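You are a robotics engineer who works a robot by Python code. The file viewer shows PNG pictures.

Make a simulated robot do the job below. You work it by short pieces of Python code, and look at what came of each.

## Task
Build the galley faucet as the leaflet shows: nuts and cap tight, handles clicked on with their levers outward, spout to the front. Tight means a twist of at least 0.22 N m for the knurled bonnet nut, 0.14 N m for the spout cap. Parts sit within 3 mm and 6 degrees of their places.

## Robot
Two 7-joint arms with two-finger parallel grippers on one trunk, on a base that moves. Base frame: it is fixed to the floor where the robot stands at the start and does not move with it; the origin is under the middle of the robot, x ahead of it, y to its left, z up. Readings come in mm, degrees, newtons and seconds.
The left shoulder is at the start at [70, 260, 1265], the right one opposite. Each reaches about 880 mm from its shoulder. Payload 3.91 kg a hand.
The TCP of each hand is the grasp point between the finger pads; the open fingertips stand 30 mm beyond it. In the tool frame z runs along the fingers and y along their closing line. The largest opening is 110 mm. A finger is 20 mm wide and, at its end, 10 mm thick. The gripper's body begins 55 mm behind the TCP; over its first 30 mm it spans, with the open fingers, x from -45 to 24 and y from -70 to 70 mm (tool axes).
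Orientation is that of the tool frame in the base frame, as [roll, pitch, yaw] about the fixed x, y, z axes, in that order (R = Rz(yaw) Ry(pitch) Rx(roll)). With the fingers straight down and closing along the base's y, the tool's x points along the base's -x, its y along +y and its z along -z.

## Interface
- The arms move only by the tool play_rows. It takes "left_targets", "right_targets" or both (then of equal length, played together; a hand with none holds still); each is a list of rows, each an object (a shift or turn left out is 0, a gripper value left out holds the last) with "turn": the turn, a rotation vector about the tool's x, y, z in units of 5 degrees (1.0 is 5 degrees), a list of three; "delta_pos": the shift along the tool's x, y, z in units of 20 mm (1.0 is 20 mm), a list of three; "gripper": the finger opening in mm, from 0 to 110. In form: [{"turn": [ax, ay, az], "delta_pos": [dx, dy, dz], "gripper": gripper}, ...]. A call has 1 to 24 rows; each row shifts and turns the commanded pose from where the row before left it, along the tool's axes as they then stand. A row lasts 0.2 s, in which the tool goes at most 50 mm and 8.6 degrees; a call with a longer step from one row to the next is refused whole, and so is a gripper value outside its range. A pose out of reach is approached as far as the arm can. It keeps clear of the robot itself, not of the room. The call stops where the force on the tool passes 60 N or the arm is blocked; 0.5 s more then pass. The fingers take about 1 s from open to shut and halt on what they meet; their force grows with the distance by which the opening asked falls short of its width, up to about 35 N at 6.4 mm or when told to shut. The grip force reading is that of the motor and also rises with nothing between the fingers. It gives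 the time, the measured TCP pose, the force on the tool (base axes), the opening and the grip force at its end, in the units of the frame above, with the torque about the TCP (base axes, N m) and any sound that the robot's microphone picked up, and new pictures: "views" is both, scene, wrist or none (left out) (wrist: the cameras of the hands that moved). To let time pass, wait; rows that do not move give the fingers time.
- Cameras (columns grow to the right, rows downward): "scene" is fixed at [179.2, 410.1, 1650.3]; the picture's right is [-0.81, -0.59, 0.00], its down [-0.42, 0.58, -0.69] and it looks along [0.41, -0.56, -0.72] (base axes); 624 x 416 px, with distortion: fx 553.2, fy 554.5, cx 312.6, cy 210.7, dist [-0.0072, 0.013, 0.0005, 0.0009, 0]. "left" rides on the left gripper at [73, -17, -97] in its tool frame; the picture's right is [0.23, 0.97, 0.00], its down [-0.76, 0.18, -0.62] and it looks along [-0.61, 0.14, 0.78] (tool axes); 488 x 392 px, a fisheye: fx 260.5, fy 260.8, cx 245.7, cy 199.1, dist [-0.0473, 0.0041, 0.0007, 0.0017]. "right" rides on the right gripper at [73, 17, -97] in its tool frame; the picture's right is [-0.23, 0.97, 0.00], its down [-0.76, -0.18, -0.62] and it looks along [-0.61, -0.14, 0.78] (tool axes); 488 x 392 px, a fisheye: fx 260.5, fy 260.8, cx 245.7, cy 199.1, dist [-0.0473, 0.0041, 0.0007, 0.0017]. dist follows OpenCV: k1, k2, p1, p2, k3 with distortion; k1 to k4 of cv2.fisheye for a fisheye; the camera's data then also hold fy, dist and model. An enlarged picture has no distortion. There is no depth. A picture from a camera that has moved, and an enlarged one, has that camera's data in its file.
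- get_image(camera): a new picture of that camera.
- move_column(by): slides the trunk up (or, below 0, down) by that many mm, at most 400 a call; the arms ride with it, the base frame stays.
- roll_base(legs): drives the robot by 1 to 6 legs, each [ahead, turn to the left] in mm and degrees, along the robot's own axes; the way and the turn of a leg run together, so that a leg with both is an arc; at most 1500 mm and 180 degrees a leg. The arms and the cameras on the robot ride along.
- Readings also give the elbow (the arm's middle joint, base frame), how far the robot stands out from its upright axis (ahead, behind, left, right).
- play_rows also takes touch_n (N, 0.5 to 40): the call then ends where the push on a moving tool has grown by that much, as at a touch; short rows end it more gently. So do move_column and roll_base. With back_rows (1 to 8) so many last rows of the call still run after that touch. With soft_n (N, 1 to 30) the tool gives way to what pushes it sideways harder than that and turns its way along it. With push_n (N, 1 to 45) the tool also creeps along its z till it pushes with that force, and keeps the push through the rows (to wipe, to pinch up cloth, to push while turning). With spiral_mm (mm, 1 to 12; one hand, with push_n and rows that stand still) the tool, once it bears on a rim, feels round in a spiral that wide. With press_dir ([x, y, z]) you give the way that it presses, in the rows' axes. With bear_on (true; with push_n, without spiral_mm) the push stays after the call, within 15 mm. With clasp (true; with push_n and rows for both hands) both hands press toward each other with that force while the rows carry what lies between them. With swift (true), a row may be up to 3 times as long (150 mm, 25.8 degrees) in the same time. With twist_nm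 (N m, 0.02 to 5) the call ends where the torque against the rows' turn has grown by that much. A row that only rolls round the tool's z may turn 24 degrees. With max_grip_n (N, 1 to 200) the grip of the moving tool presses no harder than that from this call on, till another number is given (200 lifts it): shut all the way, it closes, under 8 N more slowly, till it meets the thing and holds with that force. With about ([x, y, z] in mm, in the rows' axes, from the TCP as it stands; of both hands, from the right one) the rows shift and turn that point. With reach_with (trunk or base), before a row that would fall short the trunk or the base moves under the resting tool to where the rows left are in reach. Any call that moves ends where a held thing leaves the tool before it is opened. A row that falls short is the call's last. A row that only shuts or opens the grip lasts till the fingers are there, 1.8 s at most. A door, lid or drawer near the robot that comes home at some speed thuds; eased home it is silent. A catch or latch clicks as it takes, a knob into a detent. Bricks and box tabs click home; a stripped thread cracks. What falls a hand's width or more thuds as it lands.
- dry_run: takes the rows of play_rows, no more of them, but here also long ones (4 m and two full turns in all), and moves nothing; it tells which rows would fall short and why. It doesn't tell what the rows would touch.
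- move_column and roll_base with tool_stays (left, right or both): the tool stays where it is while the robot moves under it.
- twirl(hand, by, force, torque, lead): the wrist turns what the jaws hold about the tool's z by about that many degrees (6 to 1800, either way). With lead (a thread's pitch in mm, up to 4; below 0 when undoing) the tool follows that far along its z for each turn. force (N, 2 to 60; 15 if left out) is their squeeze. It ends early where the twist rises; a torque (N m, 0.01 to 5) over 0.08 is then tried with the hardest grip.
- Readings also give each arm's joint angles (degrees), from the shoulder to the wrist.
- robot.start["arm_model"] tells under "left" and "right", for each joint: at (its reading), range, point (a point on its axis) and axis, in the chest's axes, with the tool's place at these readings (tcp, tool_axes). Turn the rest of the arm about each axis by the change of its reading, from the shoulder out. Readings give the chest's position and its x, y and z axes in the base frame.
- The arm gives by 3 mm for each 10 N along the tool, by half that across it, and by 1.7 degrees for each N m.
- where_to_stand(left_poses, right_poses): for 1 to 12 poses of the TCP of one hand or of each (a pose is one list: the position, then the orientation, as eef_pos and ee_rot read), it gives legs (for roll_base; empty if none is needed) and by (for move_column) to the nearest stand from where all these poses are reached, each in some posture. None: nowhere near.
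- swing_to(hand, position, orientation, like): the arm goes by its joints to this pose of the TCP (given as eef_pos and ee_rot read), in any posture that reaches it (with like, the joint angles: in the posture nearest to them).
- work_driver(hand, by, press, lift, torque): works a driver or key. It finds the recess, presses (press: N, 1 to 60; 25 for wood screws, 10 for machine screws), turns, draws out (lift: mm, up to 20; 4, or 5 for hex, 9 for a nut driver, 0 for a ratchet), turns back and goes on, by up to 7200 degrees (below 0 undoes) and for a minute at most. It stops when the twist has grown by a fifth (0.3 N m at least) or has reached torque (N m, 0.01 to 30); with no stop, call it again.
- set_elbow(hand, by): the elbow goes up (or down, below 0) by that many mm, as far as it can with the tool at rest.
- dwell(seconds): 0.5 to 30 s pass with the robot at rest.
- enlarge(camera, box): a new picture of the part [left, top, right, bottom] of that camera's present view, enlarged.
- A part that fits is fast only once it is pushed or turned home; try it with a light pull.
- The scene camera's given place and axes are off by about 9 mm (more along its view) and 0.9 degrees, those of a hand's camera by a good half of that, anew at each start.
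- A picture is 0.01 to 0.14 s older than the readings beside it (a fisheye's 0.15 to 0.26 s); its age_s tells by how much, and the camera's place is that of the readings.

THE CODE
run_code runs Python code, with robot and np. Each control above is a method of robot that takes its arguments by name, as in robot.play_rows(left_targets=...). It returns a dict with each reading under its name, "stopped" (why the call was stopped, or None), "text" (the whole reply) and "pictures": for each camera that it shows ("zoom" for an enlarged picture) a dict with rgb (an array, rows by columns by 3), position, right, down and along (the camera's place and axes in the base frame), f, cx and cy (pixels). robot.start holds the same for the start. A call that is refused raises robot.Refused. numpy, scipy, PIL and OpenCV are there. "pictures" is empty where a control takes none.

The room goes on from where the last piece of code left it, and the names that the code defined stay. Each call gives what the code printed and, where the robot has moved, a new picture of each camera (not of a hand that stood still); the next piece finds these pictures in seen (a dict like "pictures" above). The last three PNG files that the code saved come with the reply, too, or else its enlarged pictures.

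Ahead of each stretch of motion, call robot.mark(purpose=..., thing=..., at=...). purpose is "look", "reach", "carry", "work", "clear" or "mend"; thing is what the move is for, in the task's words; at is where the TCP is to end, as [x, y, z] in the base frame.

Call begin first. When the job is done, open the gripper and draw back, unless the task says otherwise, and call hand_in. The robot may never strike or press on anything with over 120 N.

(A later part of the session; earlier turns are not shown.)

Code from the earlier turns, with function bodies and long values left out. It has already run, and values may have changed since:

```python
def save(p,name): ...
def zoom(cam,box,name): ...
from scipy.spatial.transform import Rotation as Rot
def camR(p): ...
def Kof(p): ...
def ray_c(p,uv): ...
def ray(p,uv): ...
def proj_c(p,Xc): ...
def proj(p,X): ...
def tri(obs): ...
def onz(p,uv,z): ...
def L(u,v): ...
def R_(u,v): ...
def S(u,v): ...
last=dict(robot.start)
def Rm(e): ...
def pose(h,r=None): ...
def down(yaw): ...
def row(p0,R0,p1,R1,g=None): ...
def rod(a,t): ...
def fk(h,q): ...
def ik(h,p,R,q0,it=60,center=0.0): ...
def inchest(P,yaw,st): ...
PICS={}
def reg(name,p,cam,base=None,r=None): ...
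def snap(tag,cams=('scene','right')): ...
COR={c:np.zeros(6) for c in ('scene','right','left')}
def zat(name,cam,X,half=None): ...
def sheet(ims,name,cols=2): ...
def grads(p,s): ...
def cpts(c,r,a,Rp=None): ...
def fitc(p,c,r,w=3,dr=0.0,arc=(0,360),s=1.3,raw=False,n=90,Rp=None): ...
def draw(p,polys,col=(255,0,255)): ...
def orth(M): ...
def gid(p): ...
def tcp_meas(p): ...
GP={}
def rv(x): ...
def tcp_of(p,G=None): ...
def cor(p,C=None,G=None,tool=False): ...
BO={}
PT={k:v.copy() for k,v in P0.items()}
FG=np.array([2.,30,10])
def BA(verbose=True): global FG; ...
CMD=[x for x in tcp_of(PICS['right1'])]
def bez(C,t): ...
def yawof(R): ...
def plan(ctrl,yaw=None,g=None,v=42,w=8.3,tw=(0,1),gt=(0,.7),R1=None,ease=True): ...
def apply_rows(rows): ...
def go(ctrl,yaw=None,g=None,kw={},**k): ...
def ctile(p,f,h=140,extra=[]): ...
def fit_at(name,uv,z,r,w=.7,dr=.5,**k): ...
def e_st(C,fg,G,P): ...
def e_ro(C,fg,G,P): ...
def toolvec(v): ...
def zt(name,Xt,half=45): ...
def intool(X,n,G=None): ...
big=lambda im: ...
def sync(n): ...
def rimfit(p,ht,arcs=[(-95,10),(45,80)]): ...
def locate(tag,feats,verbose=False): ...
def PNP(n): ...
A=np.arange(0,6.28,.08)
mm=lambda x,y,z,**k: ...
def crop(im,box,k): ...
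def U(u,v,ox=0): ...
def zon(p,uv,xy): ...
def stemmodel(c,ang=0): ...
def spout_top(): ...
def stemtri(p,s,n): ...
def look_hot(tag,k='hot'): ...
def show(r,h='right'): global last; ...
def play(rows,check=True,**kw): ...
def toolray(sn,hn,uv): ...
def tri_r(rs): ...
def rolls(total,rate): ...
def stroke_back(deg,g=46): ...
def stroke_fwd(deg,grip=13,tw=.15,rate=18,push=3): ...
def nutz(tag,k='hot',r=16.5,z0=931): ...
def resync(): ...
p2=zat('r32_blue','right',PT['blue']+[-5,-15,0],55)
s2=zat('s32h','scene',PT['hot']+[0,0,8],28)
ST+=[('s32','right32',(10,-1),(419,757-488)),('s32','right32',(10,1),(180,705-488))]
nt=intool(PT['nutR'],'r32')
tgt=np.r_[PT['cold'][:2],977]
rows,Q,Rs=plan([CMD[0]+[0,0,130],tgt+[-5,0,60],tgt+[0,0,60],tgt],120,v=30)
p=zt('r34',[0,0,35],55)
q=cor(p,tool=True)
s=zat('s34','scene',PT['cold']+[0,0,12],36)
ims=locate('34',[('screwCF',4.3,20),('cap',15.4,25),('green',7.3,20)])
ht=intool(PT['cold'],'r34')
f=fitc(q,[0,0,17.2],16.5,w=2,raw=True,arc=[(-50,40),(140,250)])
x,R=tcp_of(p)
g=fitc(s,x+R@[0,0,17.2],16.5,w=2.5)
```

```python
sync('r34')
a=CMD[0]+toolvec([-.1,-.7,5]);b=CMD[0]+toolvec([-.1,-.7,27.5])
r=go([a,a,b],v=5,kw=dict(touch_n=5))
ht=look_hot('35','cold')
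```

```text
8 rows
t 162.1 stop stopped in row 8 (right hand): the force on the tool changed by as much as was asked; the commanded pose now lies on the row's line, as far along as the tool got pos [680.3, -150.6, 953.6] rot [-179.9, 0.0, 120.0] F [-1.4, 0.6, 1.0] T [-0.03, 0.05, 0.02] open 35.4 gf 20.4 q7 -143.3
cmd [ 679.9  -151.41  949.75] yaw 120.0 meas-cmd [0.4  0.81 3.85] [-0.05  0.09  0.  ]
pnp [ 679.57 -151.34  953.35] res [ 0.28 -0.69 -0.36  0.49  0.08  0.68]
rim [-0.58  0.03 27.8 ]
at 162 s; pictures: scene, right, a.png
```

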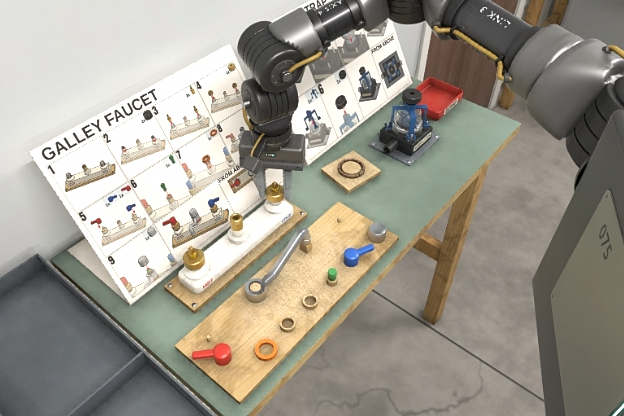

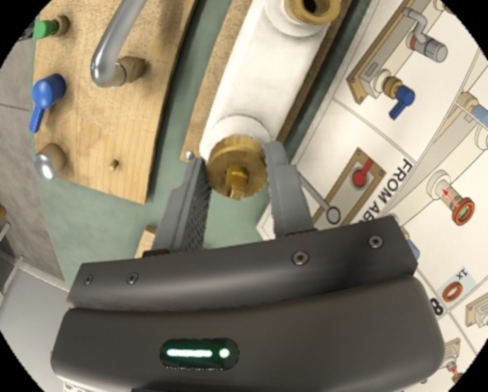

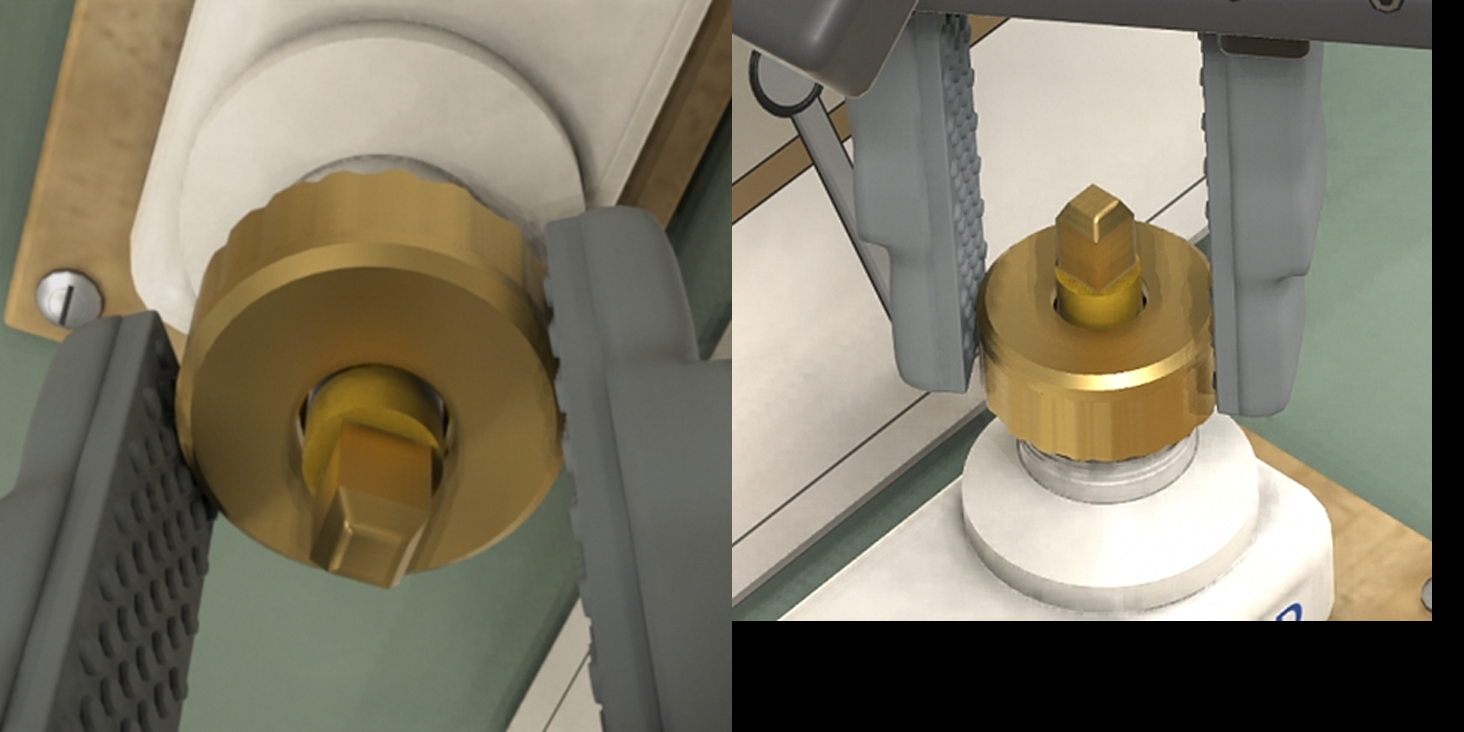

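```python
sync('r35')
robot.mark(purpose='work',thing='bonnet nut (cold side)',at=[680,-152,946])
r=play(rolls(290,19),push_n=4,twist_nm=0.2)
nutz('36','cold')
```

```text
t 165.9 stop None pos [679.3, -152.5, 951.6] rot [-179.9, 0.3, -169.9] F [-1.0, -0.7, 4.8] T [-0.09, 0.01, 0.03] open 35.4 gf 20.8 q7 140.0
cmd [ 679.57 -151.34  953.35] yaw 190.0 meas-cmd [-0.27 -1.16 -1.75] [-0.05 -0.31  0.1 ]
[ 679.06 -152.26  951.65]
at 166 s; pictures: scene, right, a.png
```

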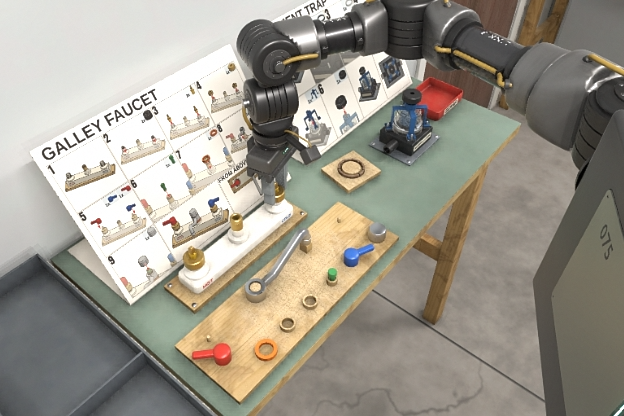

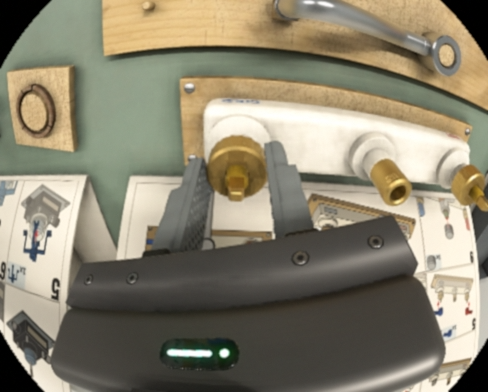

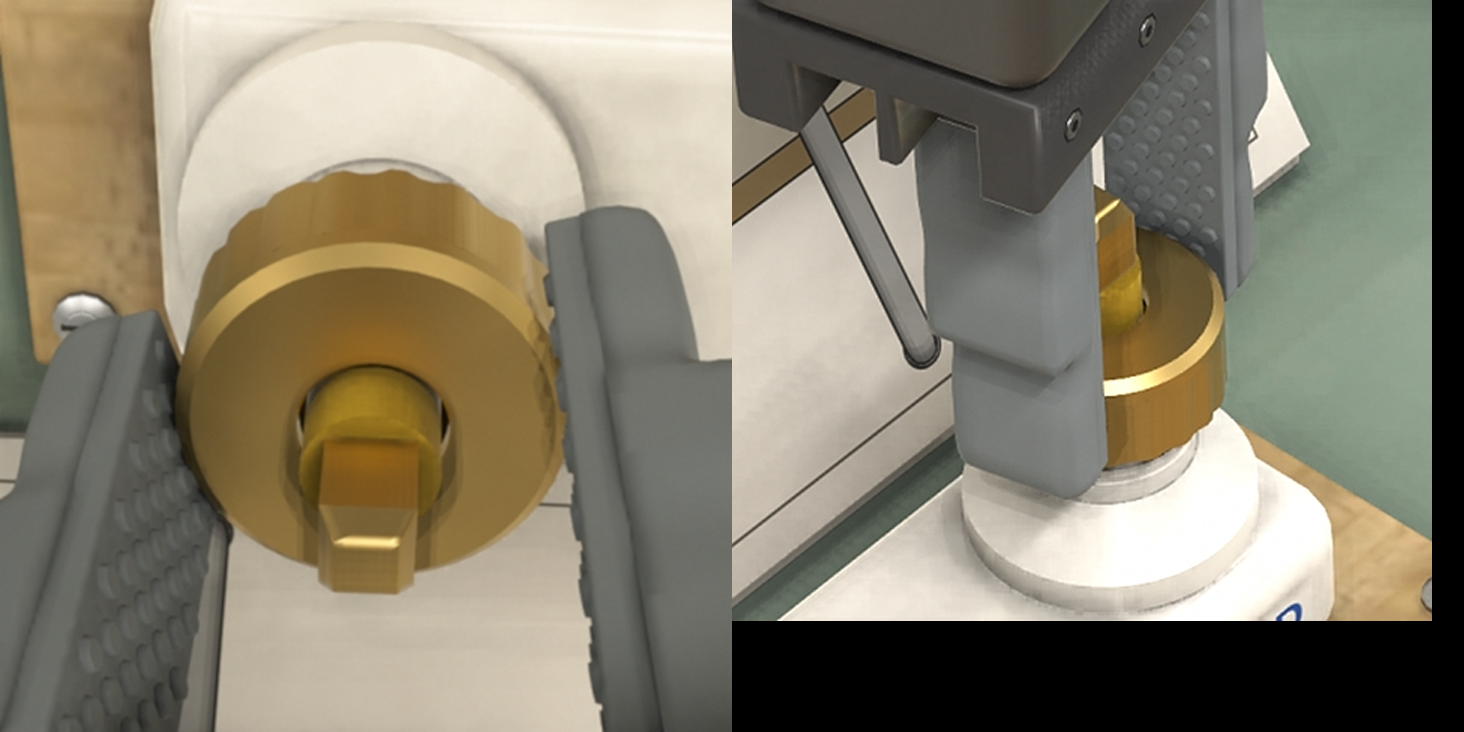

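```python
tot=290
for i in range(3):
    r=stroke_back(295)
    y0=last['right_ee_rot'][2]
    r=stroke_fwd(295)
    if r['stopped']: break
nutz('37','cold')
```

```text
t 169.6 stop None pos [680.1, -152.0, 950.8] rot [179.9, 0.0, 125.3] F [-0.3, 0.4, -0.1] T [-0.03, -0.01, -0.01] open 46.1 gf 0.0 q7 -147.0
cmd [ 679.57 -151.34  953.35] yaw 125.0 meas-cmd [ 0.53 -0.66 -2.55] [ 0.06 -0.08  0.3 ]
t 171.1 stop None pos [680.5, -151.9, 949.8] rot [-180.0, 0.1, 125.1] F [1.0, -2.2, 1.3] T [-0.01, 0.0, 0.02] open 35.6 gf 10.4 q7 -146.9
   right_mean force : [0.06, -1.12, 0.44]
cmd [ 679.57 -151.34  953.35] yaw 125.0 meas-cmd [ 0.93 -0.56 -3.55] [-0.08 -0.06  0.1 ]
t 175.5 stop None pos [680.7, -153.7, 948.6] rot [179.9, 0.0, -170.2] F [1.4, -1.0, 1.4] T [-0.14, -0.04, -0.01] open 35.5 gf 10.6 q7 139.9
cmd [ 679.57 -151.34  953.35] yaw 190.0 meas-cmd [ 1.13 -2.36 -4.75] [ 0.1   0.02 -0.2 ]
t 178.7 stop None pos [679.3, -151.3, 948.2] rot [180.0, 0.1, 125.4] F [-0.2, 0.3, -0.8] T [0.01, 0.0, -0.01] open 46.4 gf 0.1 q7 -147.0
cmd [ 679.57 -151.34  953.35] yaw 125.0 meas-cmd [-0.27  0.04 -5.15] [-0.08 -0.06  0.4 ]
t 180.5 stop None pos [679.9, -151.8, 948.9] rot [-179.8, -0.1, 125.3] F [-2.5, -0.9, -0.5] T [0.03, 0.02, 0.04] open 35.3 gf 10.5 q7 -147.1
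   right_mean force : [-0.84, -0.24, 0.15]
cmd [ 679.57 -151.34  953.35] yaw 125.0 meas-cmd [ 0.33 -0.46 -4.45] [-0.03  0.22  0.3 ]
t 184.5 stop None pos [679.8, -152.5, 947.0] rot [-179.8, -0.2, -170.2] F [-1.0, -2.0, 1.7] T [-0.06, 0.04, 0.04] open 35.3 gf 10.2 q7 140.0
cmd [ 679.57 -151.34  953.35] yaw 190.0 meas-cmd [ 0.23 -1.16 -6.35] [-0.23  0.16 -0.2 ]
t 187.8 stop None pos [681.0, -151.1, 945.1] rot [-180.0, -0.2, 125.5] F [0.1, 0.7, 0.2] T [0.01, -0.03, 0.0] open 46.2 gf 0.0 q7 -147.0
cmd [ 679.57 -151.34  953.35] yaw 125.0 meas-cmd [ 1.43  0.24 -8.25] [0.16 0.12 0.5 ]
t 189.4 stop None pos [681.6, -152.0, 946.0] rot [-179.9, -0.2, 125.4] F [-1.9, 0.2, 0.3] T [0.03, -0.04, 0.01] open 35.5 gf 10.3 q7 -146.9
   right_mean force : [-0.58, -0.21, 0.14]
cmd [ 679.57 -151.34  953.35] yaw 125.0 meas-cmd [ 2.03 -0.66 -7.35] [0.11 0.2  0.4 ]
t 192.9 stop stopped in row 16 (right hand): the torque grew by the amount asked; the commanded pose is now the measured one pos [679.8, -151.5, 943.8] rot [179.9, 0.1, -101.9] F [-0.3, 0.0, 0.1] T [0.01, -0.06, -0.05] open 34.7 gf 10.5 q7 72.1
cmd [ 679.57 -151.34  953.35] yaw 190.0 meas-cmd [ 0.23 -0.16 -9.55] [ 0.15 -0.   68.1 ]
[ 679.97 -150.56  943.63]
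at 193 s; pictures: scene, right, a.png
```

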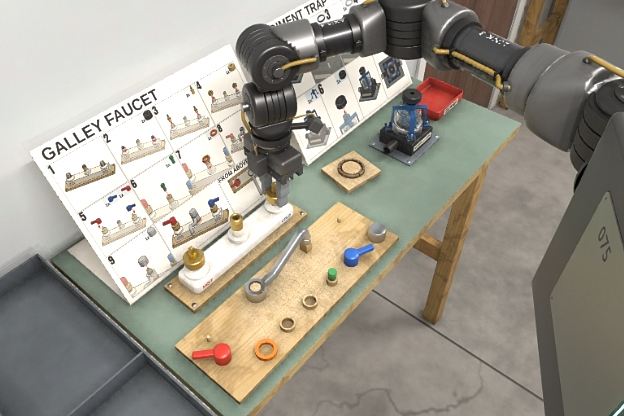

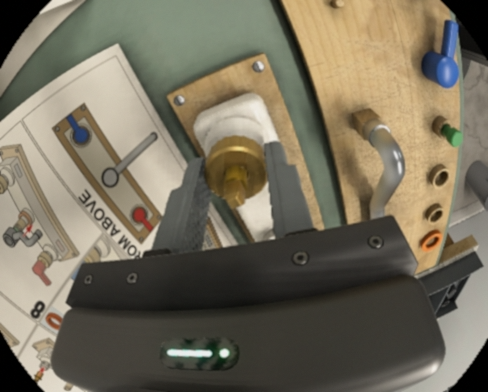

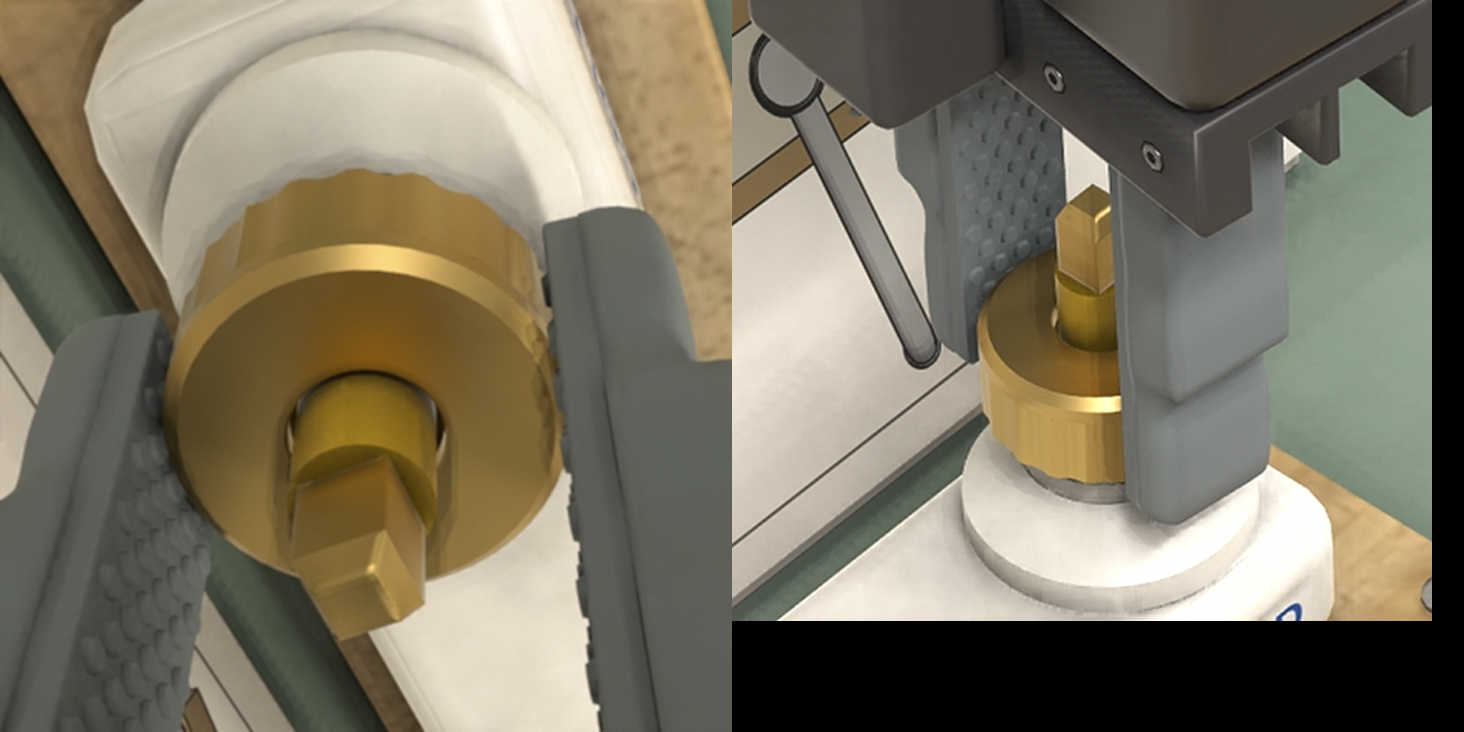

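```python
resync()
r=play([{'gripper':0}],check=False,max_grip_n=28)
r=play([{'turn':[0,0,a/5]} for a in [3,4,4,4,4,4,3,3,2,2,1.5,1.5]],check=False,twist_nm=.5)
print([l for l in r['text'].split('\n') if not l.startswith(('left_','right_','chest','trunk','robot','stands'))])
```

```text
t 193.2 stop None pos [679.8, -151.5, 943.8] rot [179.9, 0.1, -101.8] F [-1.0, -0.1, 0.7] T [0.05, 0.0, 0.0] open 34.6 gf 26.8 q7 72.1
   right_mean force : [-0.28, 0.14, 1.19]
cmd [ 679.8 -151.5  943.8] yaw -101.9 meas-cmd [0. 0. 0.] [0.12 0.08 0.1 ]
t 196.7 stop stopped in row 10 (right hand): the torque grew by the amount asked; the commanded pose is now the measured one pos [680.0, -152.0, 943.6] rot [179.9, 0.3, -131.5] F [0.0, 1.3, -0.6] T [0.04, 0.08, -0.11] open 34.1 gf 25.4 q7 104.7
cmd [ 679.8 -151.5  943.8] yaw -137.9 meas-cmd [ 0.2 -0.5 -0.2] [ 0.28 -0.14  6.4 ]
['clock: 196.7', "right joints allow a turn about the tool's z of: [70.0, -280.0]", 'stopped in row 10 (right hand): the torque grew by the amount asked; the commanded pose is now the measured one']
at 197 s; pictures: scene, right
```

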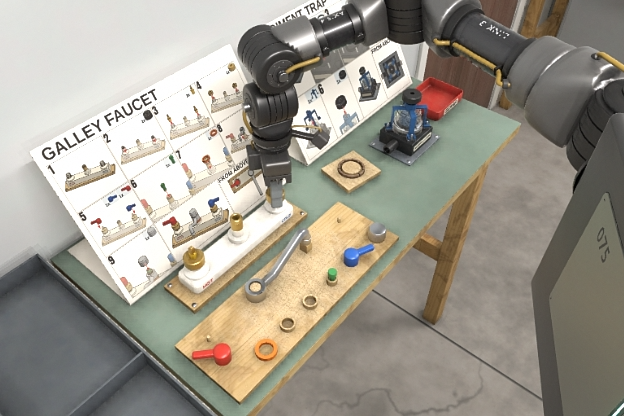

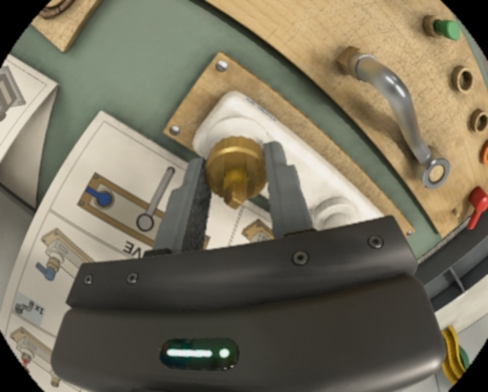

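```python
def hdir(n,a,b,z=880):
    q=cor(PICS[n]);d=onz(q,b,z)-onz(q,a,z);return np.degrees(np.arctan2(d[1],d[0])).round(1)
print('blue',hdir('r32_blue',(883-624,260),(839-624,398)),hdir('r32_blue',(948-624,293),(903-624,408)),hdir('r8_blue',(728-488,718-488),(710-488,870-488)),hdir('r18_blue',(690-488,272),(770-488,287)))
print('red',hdir('r22_red',(835-624,235),(1030-624,182)),hdir('r22_red',(843-624,318),(1040-624,268)),hdir('r18_red',(296,305),(165,255)))
print(tri([(cor(PICS['r32_blue']),(244,411)),(cor(PICS['r18_blue']),(272,308))]),PT['blue'],tri([(cor(PICS['r22_red']),(1048-624,224)),(cor(PICS['r18_red']),(160,232))]),PT['red'])
nutz('38','cold')
```

```text
blue -115.8 -116.3 -116.6 -116.3
red 44.6 44.5 46.7
(array([ 480.69, -185.02,  882.14]), array([0.18, 0.18])) [ 499.96 -144.74  883.92] (array([587.38, 169.64, 881.42]), array([0.21, 0.21])) [554.86 139.1  883.88]
[ 679.79 -151.76  944.16]
at 197 s; pictures: a.png
```

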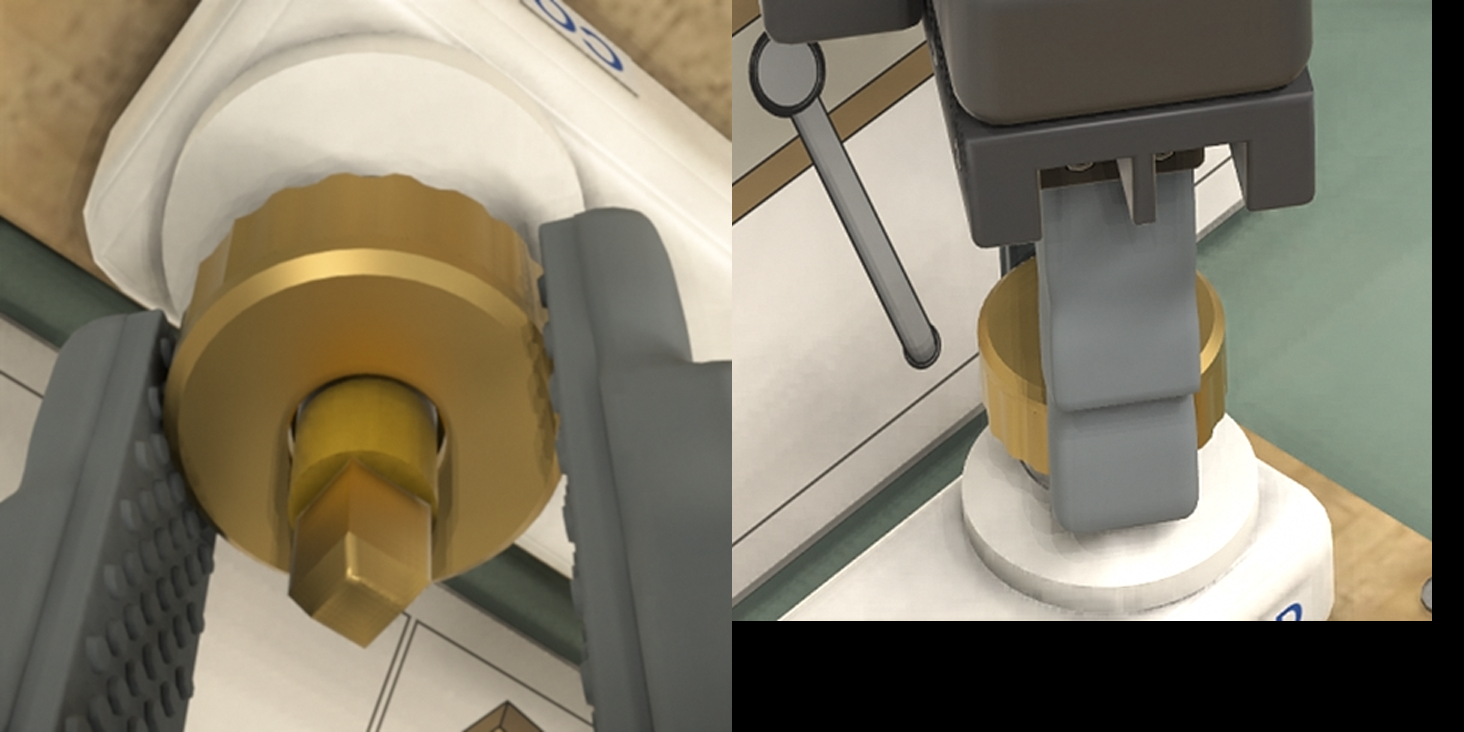

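```python
b=lambda u,v:np.array([u,v])/1.5
print('cold diag',hdir('r38',b(289,590),b(431,578),950),'edge',hdir('r36',b(320,503),b(418,505),950),'hot diag',hdir('r30',b(289,591),b(432,589),950),'edge',hdir('r29',b(305,543),b(415,530),950),hdir('r31',b(311,533),b(421,547),950))
CMD[0]=np.array([679.8,-151.8,944.0]);CMD[1]=Rot.from_rotvec(np.radians([.25,-.12,0]))*down(-131.5)
robot.mark(purpose='clear',thing='bonnet nut (cold side)',at=(CMD[0]+[0,0,50]).tolist())
r=play([{'gripper':50}],check=False)
tgt=np.r_[PT['blue'][:2],922]
robot.mark(purpose='reach',thing='blue handle',at=[tgt[0],tgt[1],895])
rows,Q,Rs=plan([CMD[0]+[0,0,120],CMD[0]+[-30,0,80],tgt+[0,0,130],tgt],-116.2,v=40);print(Q)
r=play(rows)
snap('39');p=zt('r39',[12,0,45],62)
s=zat('s39','scene',PT['blue']+[0,-8,0],36);s2=zat('s39c','scene',PT['cold']+[0,0,8],28)
sheet([big(draw(p,[proj(cor(p),PT['blue'])])),np.vstack([s['rgb'],s2['rgb']])],'a.png')
```

```text
cold diag 130.7 edge 84.8 hot diag -134.9 edge 83.5 178.2
t 197.4 stop None pos [681.4, -152.4, 944.8] rot [179.9, 0.4, -131.3] F [-0.1, 0.3, 0.0] T [0.03, -0.03, -0.04] open 50.3 gf 0.1 q7 104.3
   right_mean force : [0.0, 0.05, 0.17]
cmd [ 679.8 -151.8  944. ] yaw -131.5 meas-cmd [ 1.6 -0.6  0.8] [ 0.12 -0.07  0.2 ]
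[[ 679.54 -151.8   960.4 ]
 [ 675.86 -151.74  992.95]
 [ 656.91 -151.21 1022.49]
 [ 622.12 -149.97 1030.1 ]
 [ 586.47 -148.55 1025.21]
 [ 552.83 -147.12 1012.46]
 [ 524.2  -145.85  990.81]
 [ 505.87 -145.01  960.03]
 [ 500.55 -144.77  934.87]
 [ 499.96 -144.74  922.  ]]
t 199.8 stop None pos [499.9, -146.0, 920.7] rot [-179.8, 0.0, -116.2] F [0.4, 0.2, -0.6] T [0.01, -0.01, 0.0] open 50.3 gf 0.1 q7 124.6
cmd [ 499.96 -144.74  922.  ] yaw -116.2 meas-cmd [-0.06 -1.26 -1.3 ] [-0.09 -0.18 -0.  ]
at 200 s; pictures: scene, right, a.png
```

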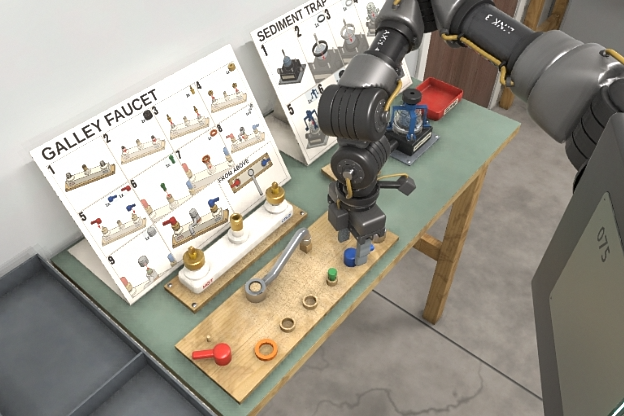

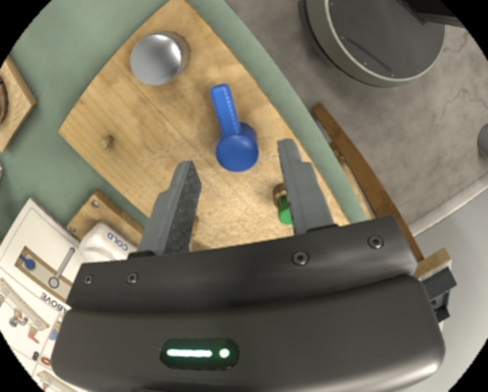

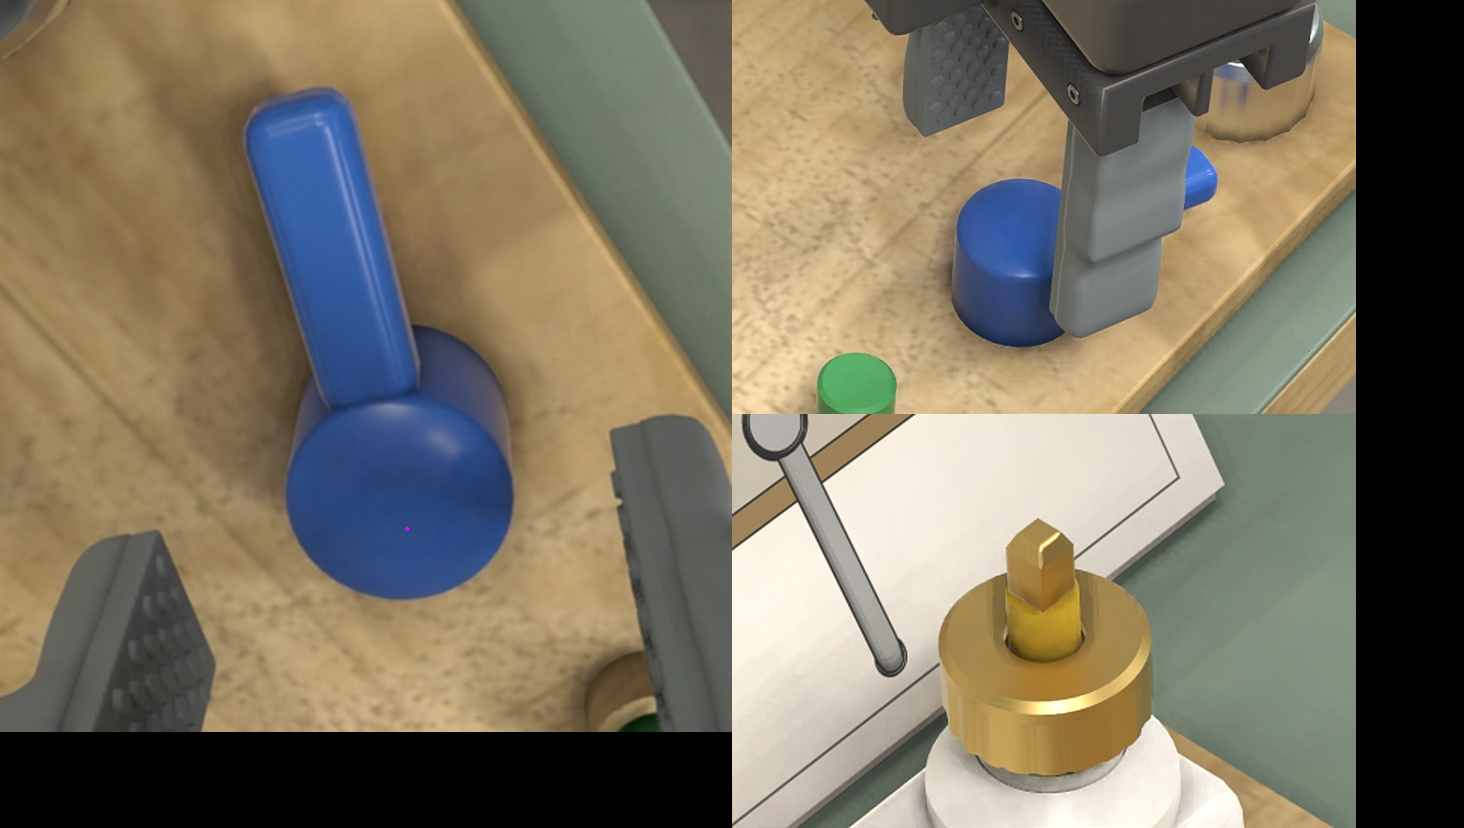

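```python
ims=locate('39',[('screwCF',4.3,20),('cap',15.4,36)])
PNP('r39');x,R=tcp_of(p);q=cor(p,tool=True);bt=intool(PT['blue'],'r39');print(bt)
zb=x[2]-860.6
fb=fitc(q,[2,0,zb],13.5,w=2.5,dr=.6,raw=True,arc=[(25,95),(-100,-65)]);ft=fitc(q,[2,0,zb-20.5],13.5,w=2.5,dr=.6,raw=True,arc=(85,275))
gb=fitc(s,x+R@fb['c'],13.5,w=2.5,dr=.6,arc=(35,160));print(fb['c'],fb['r'],ft['c'],ft['r'],intool(gb['c'],'r39'),gb['r'],gb['c'])
print('lever',hdir('r39',b(316,385),b(246,150)),hdir('r39',b(419,375),b(355,118)),yawof(Rot.from_matrix(R)))
sheet([big(draw(p,[fb,ft])),big(draw(s,[gb]))[:,100:800]],'a.png');sheet(ims,'b.png')
```

```text
pnp [ 500.13 -144.92  923.27] res [-0.93  0.29  0.58  0.06]
[-0.09  0.41 39.36]
[ 0.81 -0.41 62.67] 14.08711522696845 [ 0.12 -0.46 42.17] 13.858129658639712 [ 0.98 -0.39 62.67] 13.91888700884396 [ 500.31 -146.1   860.6 ]
lever -117.3 -117.2 -116.16922043300517
at 200 s; pictures: a.png, b.png
```

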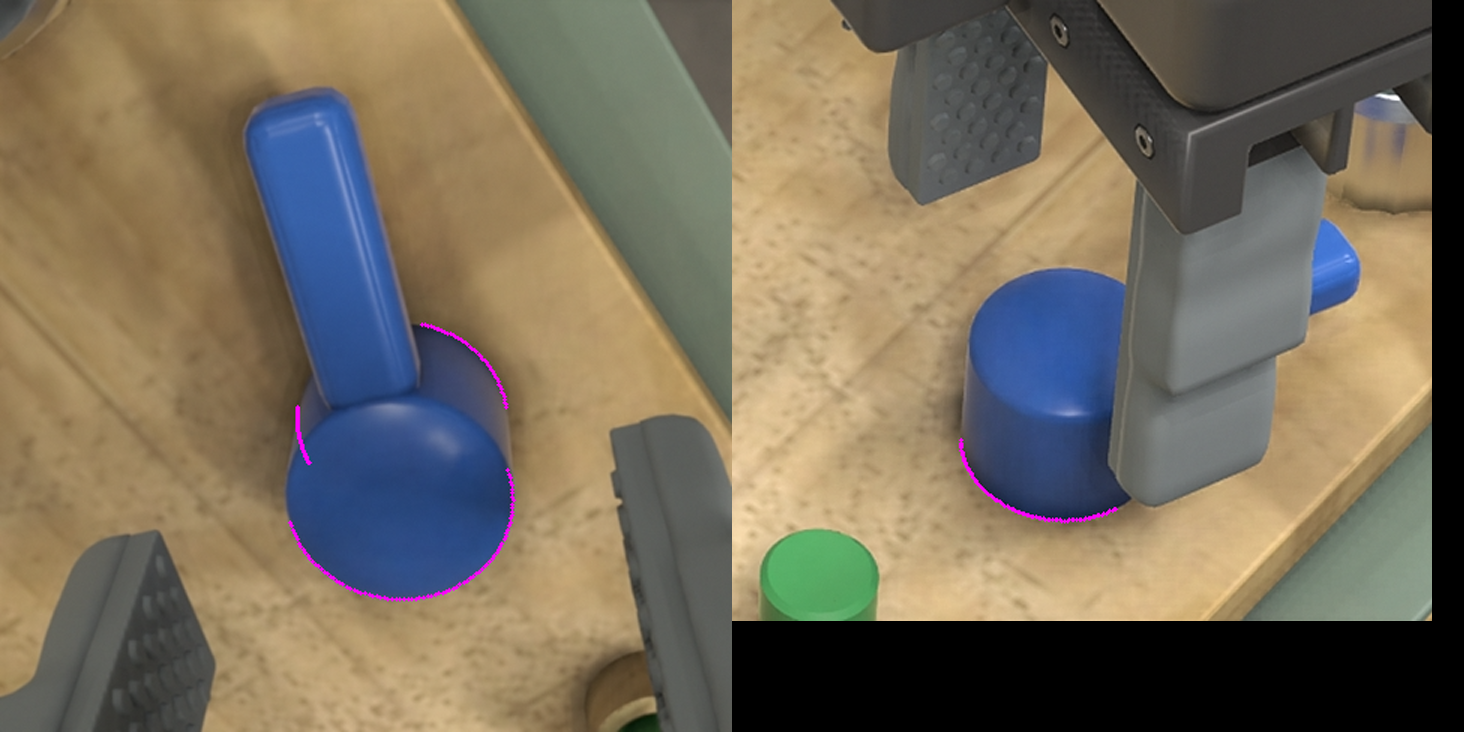

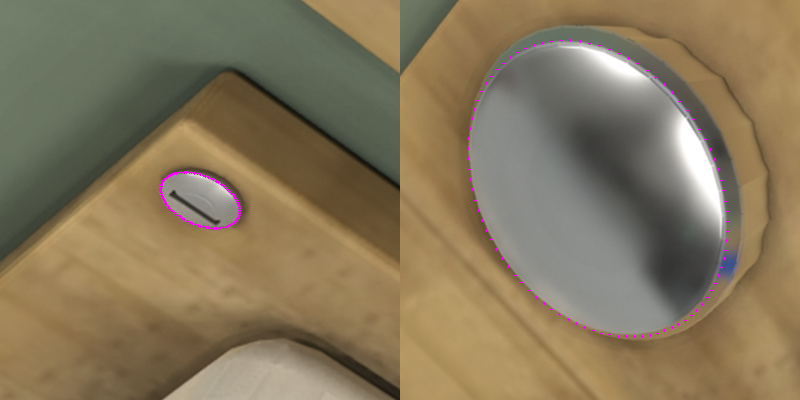

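```python
BO.pop(('r39_cap','cap'));sync('r39');CMD[0][2]=922.5
r=go([CMD[0]+toolvec([.85,-.4,8]),CMD[0]+toolvec([.85,-.4,27.7])],-117.1,v=12)
r=play([{'gripper':0}],check=False,max_grip_n=200)
snap('40');p=zt('r40',[12,0,20],66);q=cor(p,tool=True);x,R=tcp_of(p);zb=x[2]-860.6;print(zb)
fb=fitc(q,[0,0,zb],14,w=1.5,raw=True,arc=[(25,50),(25,50)]);ft=fitc(q,[0,0,zb-19.5],13.9,w=1.5,raw=True,arc=(125,265));print(fb['c'],ft['c'])
sheet([big(draw(p,[fb,ft])),zat('s40','scene',PT['blue']+[0,-8,0],36)],'a.png')
```

```text
4 rows
t 201.1 stop None pos [500.6, -146.6, 894.1] rot [-179.8, 0.1, -116.7] F [-0.4, 0.9, 0.0] T [0.02, -0.01, 0.0] open 50.3 gf 0.0 q7 122.3
cmd [ 500.12 -145.86  894.8 ] yaw -117.1 meas-cmd [ 0.48 -0.74 -0.7 ] [-0.   -0.22  0.4 ]
t 202.3 stop None pos [500.3, -147.0, 894.0] rot [-179.8, 0.0, -117.1] F [-0.2, 0.4, 0.6] T [-0.02, 0.02, -0.03] open 26.3 gf 34.9 q7 122.6
   right_mean force : [-0.09, -0.16, 0.28]
cmd [ 500.12 -145.86  894.8 ] yaw -117.1 meas-cmd [ 0.18 -1.14 -0.8 ] [-0.09 -0.18 -0.  ]
33.24791284065532
[ 0.3  -0.36 33.25] [-1.61 -0.75 13.75]
at 202 s; pictures: scene, right, a.png
```

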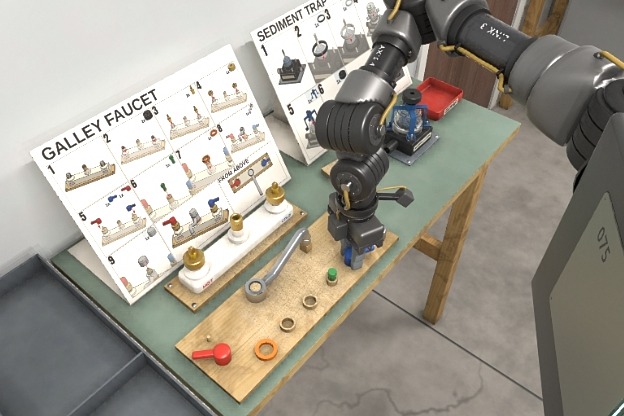

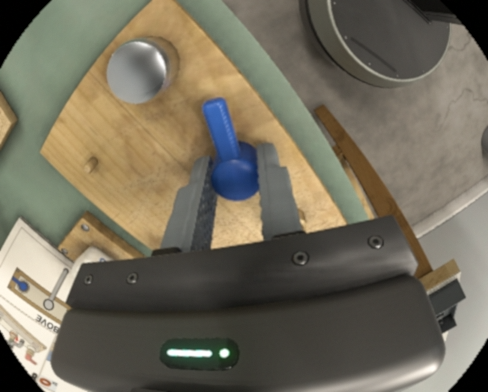

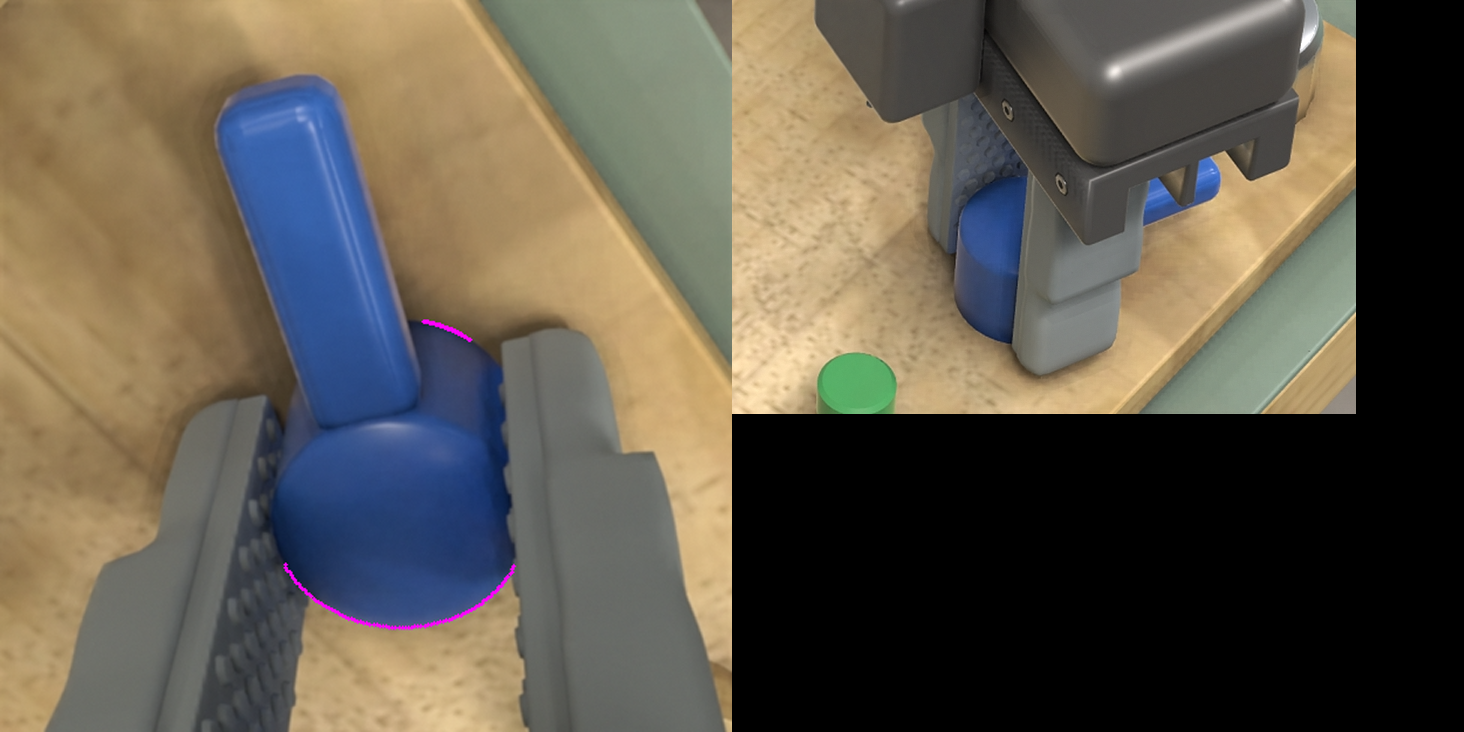

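```python
print('lever',hdir('r40',b(316,420),b(217,135)),hdir('r40',b(418,390),b(341,97)),yawof(Rot.from_matrix(R)))
sc_=zat('s40c','scene',PT['cold']+[0,0,20],14);sh_=zat('s40h','scene',PT['hot']+[0,0,20],14)
def sqedges(c,ang,n=10):
    Rz=Rot.from_euler('z',ang,degrees=True);K=lambda h,z:np.array(c)+Rz.apply([[h,h,z],[h,-h,z],[-h,-h,z],[-h,h,z]])
    T_,M_,B_=K(2.5,0),K(4,-3),K(4,-12.9);E=[]
    for i in range(4): E+=[(T_[i],T_[(i+1)%4]),(M_[i],M_[(i+1)%4]),(M_[i],B_[i]),(T_[i],M_[i])]
    return np.concatenate([np.linspace(a,b_,n) for a,b_ in E])
sheet([draw(sc_,[proj(cor(sc_),sqedges(np.r_[PT['cold'][:2],954.2],86.5))]),draw(sh_,[proj(cor(sh_),sqedges(np.r_[PT['hot'][:2],954.2],86.5))]),sc_,sh_],'a.png')
```

```text
lever -117.2 -118.3 -117.08507155001314
at 202 s; pictures: a.png
```

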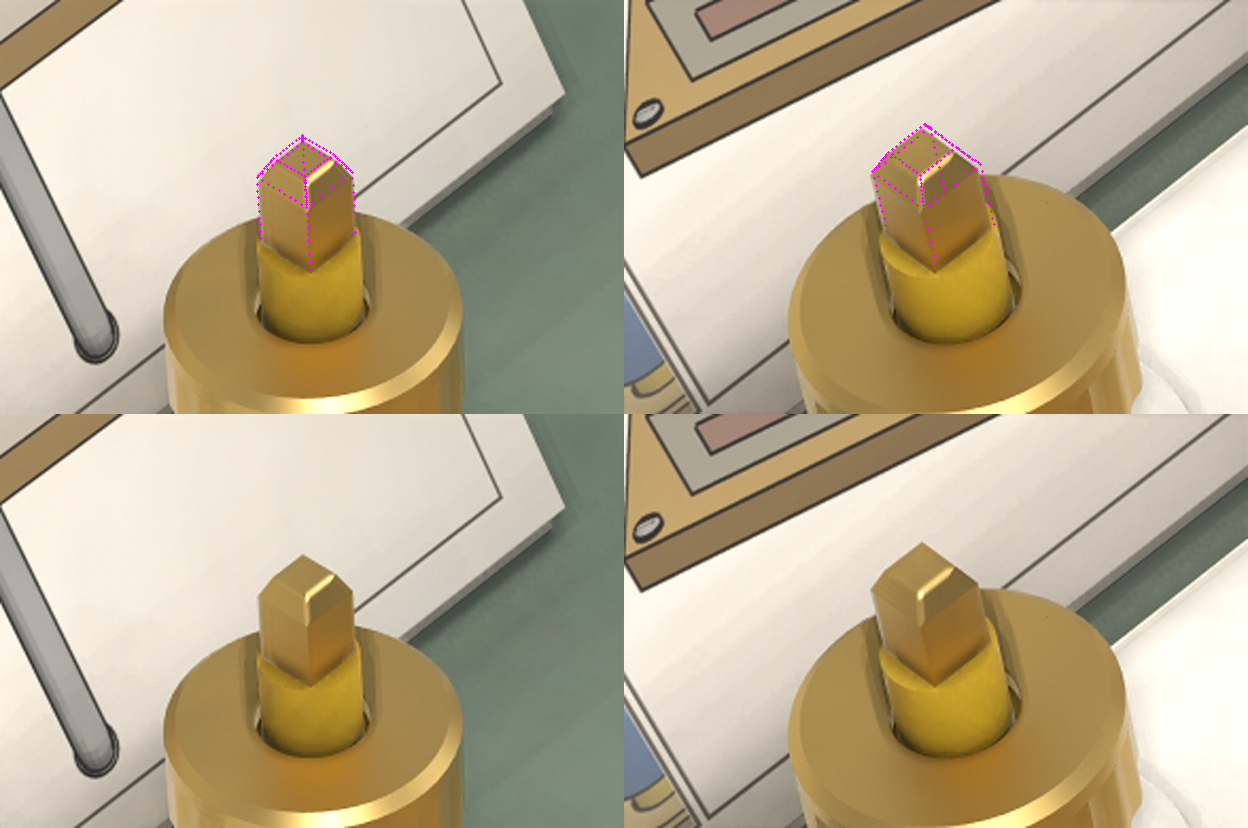

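```python
CMD[0]=(CMD[0]+x)/2
tgt=np.r_[PT['cold'][:2],992]
robot.mark(purpose='carry',thing='blue handle',at=[tgt[0],tgt[1],972])
rows,Q,Rs=plan([CMD[0]+[0,0,130],tgt+[-30,0,50],tgt+[0,0,50],tgt],-93.2,v=36);print(Q)
r=play(rows)
snap('41');p=zt('r41',[5,0,40],60);q=cor(p,tool=True)
s=zat('s41','scene',PT['cold']+[0,0,25],34)
ims=locate('41',[('screwCF',4.3,20),('cap',15.4,25),('green',7.3,20)])
PNP('r41');ht=intool(PT['cold'],'r41');print('rim',ht)
sheet([big(draw(p,[proj(q,cpts(ht-[0,0,5],16.5,A))])),big(s['rgb'])[:,100:800]],'a.png');sheet(ims,'b.png',3)
```

```text
[[ 500.84 -146.3   909.28]
 [ 507.45 -146.54  938.45]
 [ 522.79 -147.09  967.51]
 [ 545.24 -147.88  991.53]
 [ 572.56 -148.81 1009.88]
 [ 602.91 -149.8  1022.58]
 [ 635.19 -150.77 1028.91]
 [ 667.13 -151.61 1023.22]
 [ 678.97 -151.82 1003.73]
 [ 679.82 -151.83  992.  ]]
t 204.9 stop None pos [680.6, -153.1, 990.1] rot [-180.0, 0.0, -93.0] F [-0.4, 0.0, -0.7] T [-0.01, -0.02, -0.03] open 26.3 gf 35.2 q7 70.2
cmd [ 679.82 -151.83  992.  ] yaw -93.2 meas-cmd [ 0.78 -1.27 -1.9 ] [-0.  -0.   0.2]
pnp [ 680.13 -151.6   990.68] res [-0.16  0.19  0.51  0.45 -0.01 -0.22]
rim [ 0.23  0.35 65.13]
at 205 s; pictures: scene, right, a.png, b.png
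```

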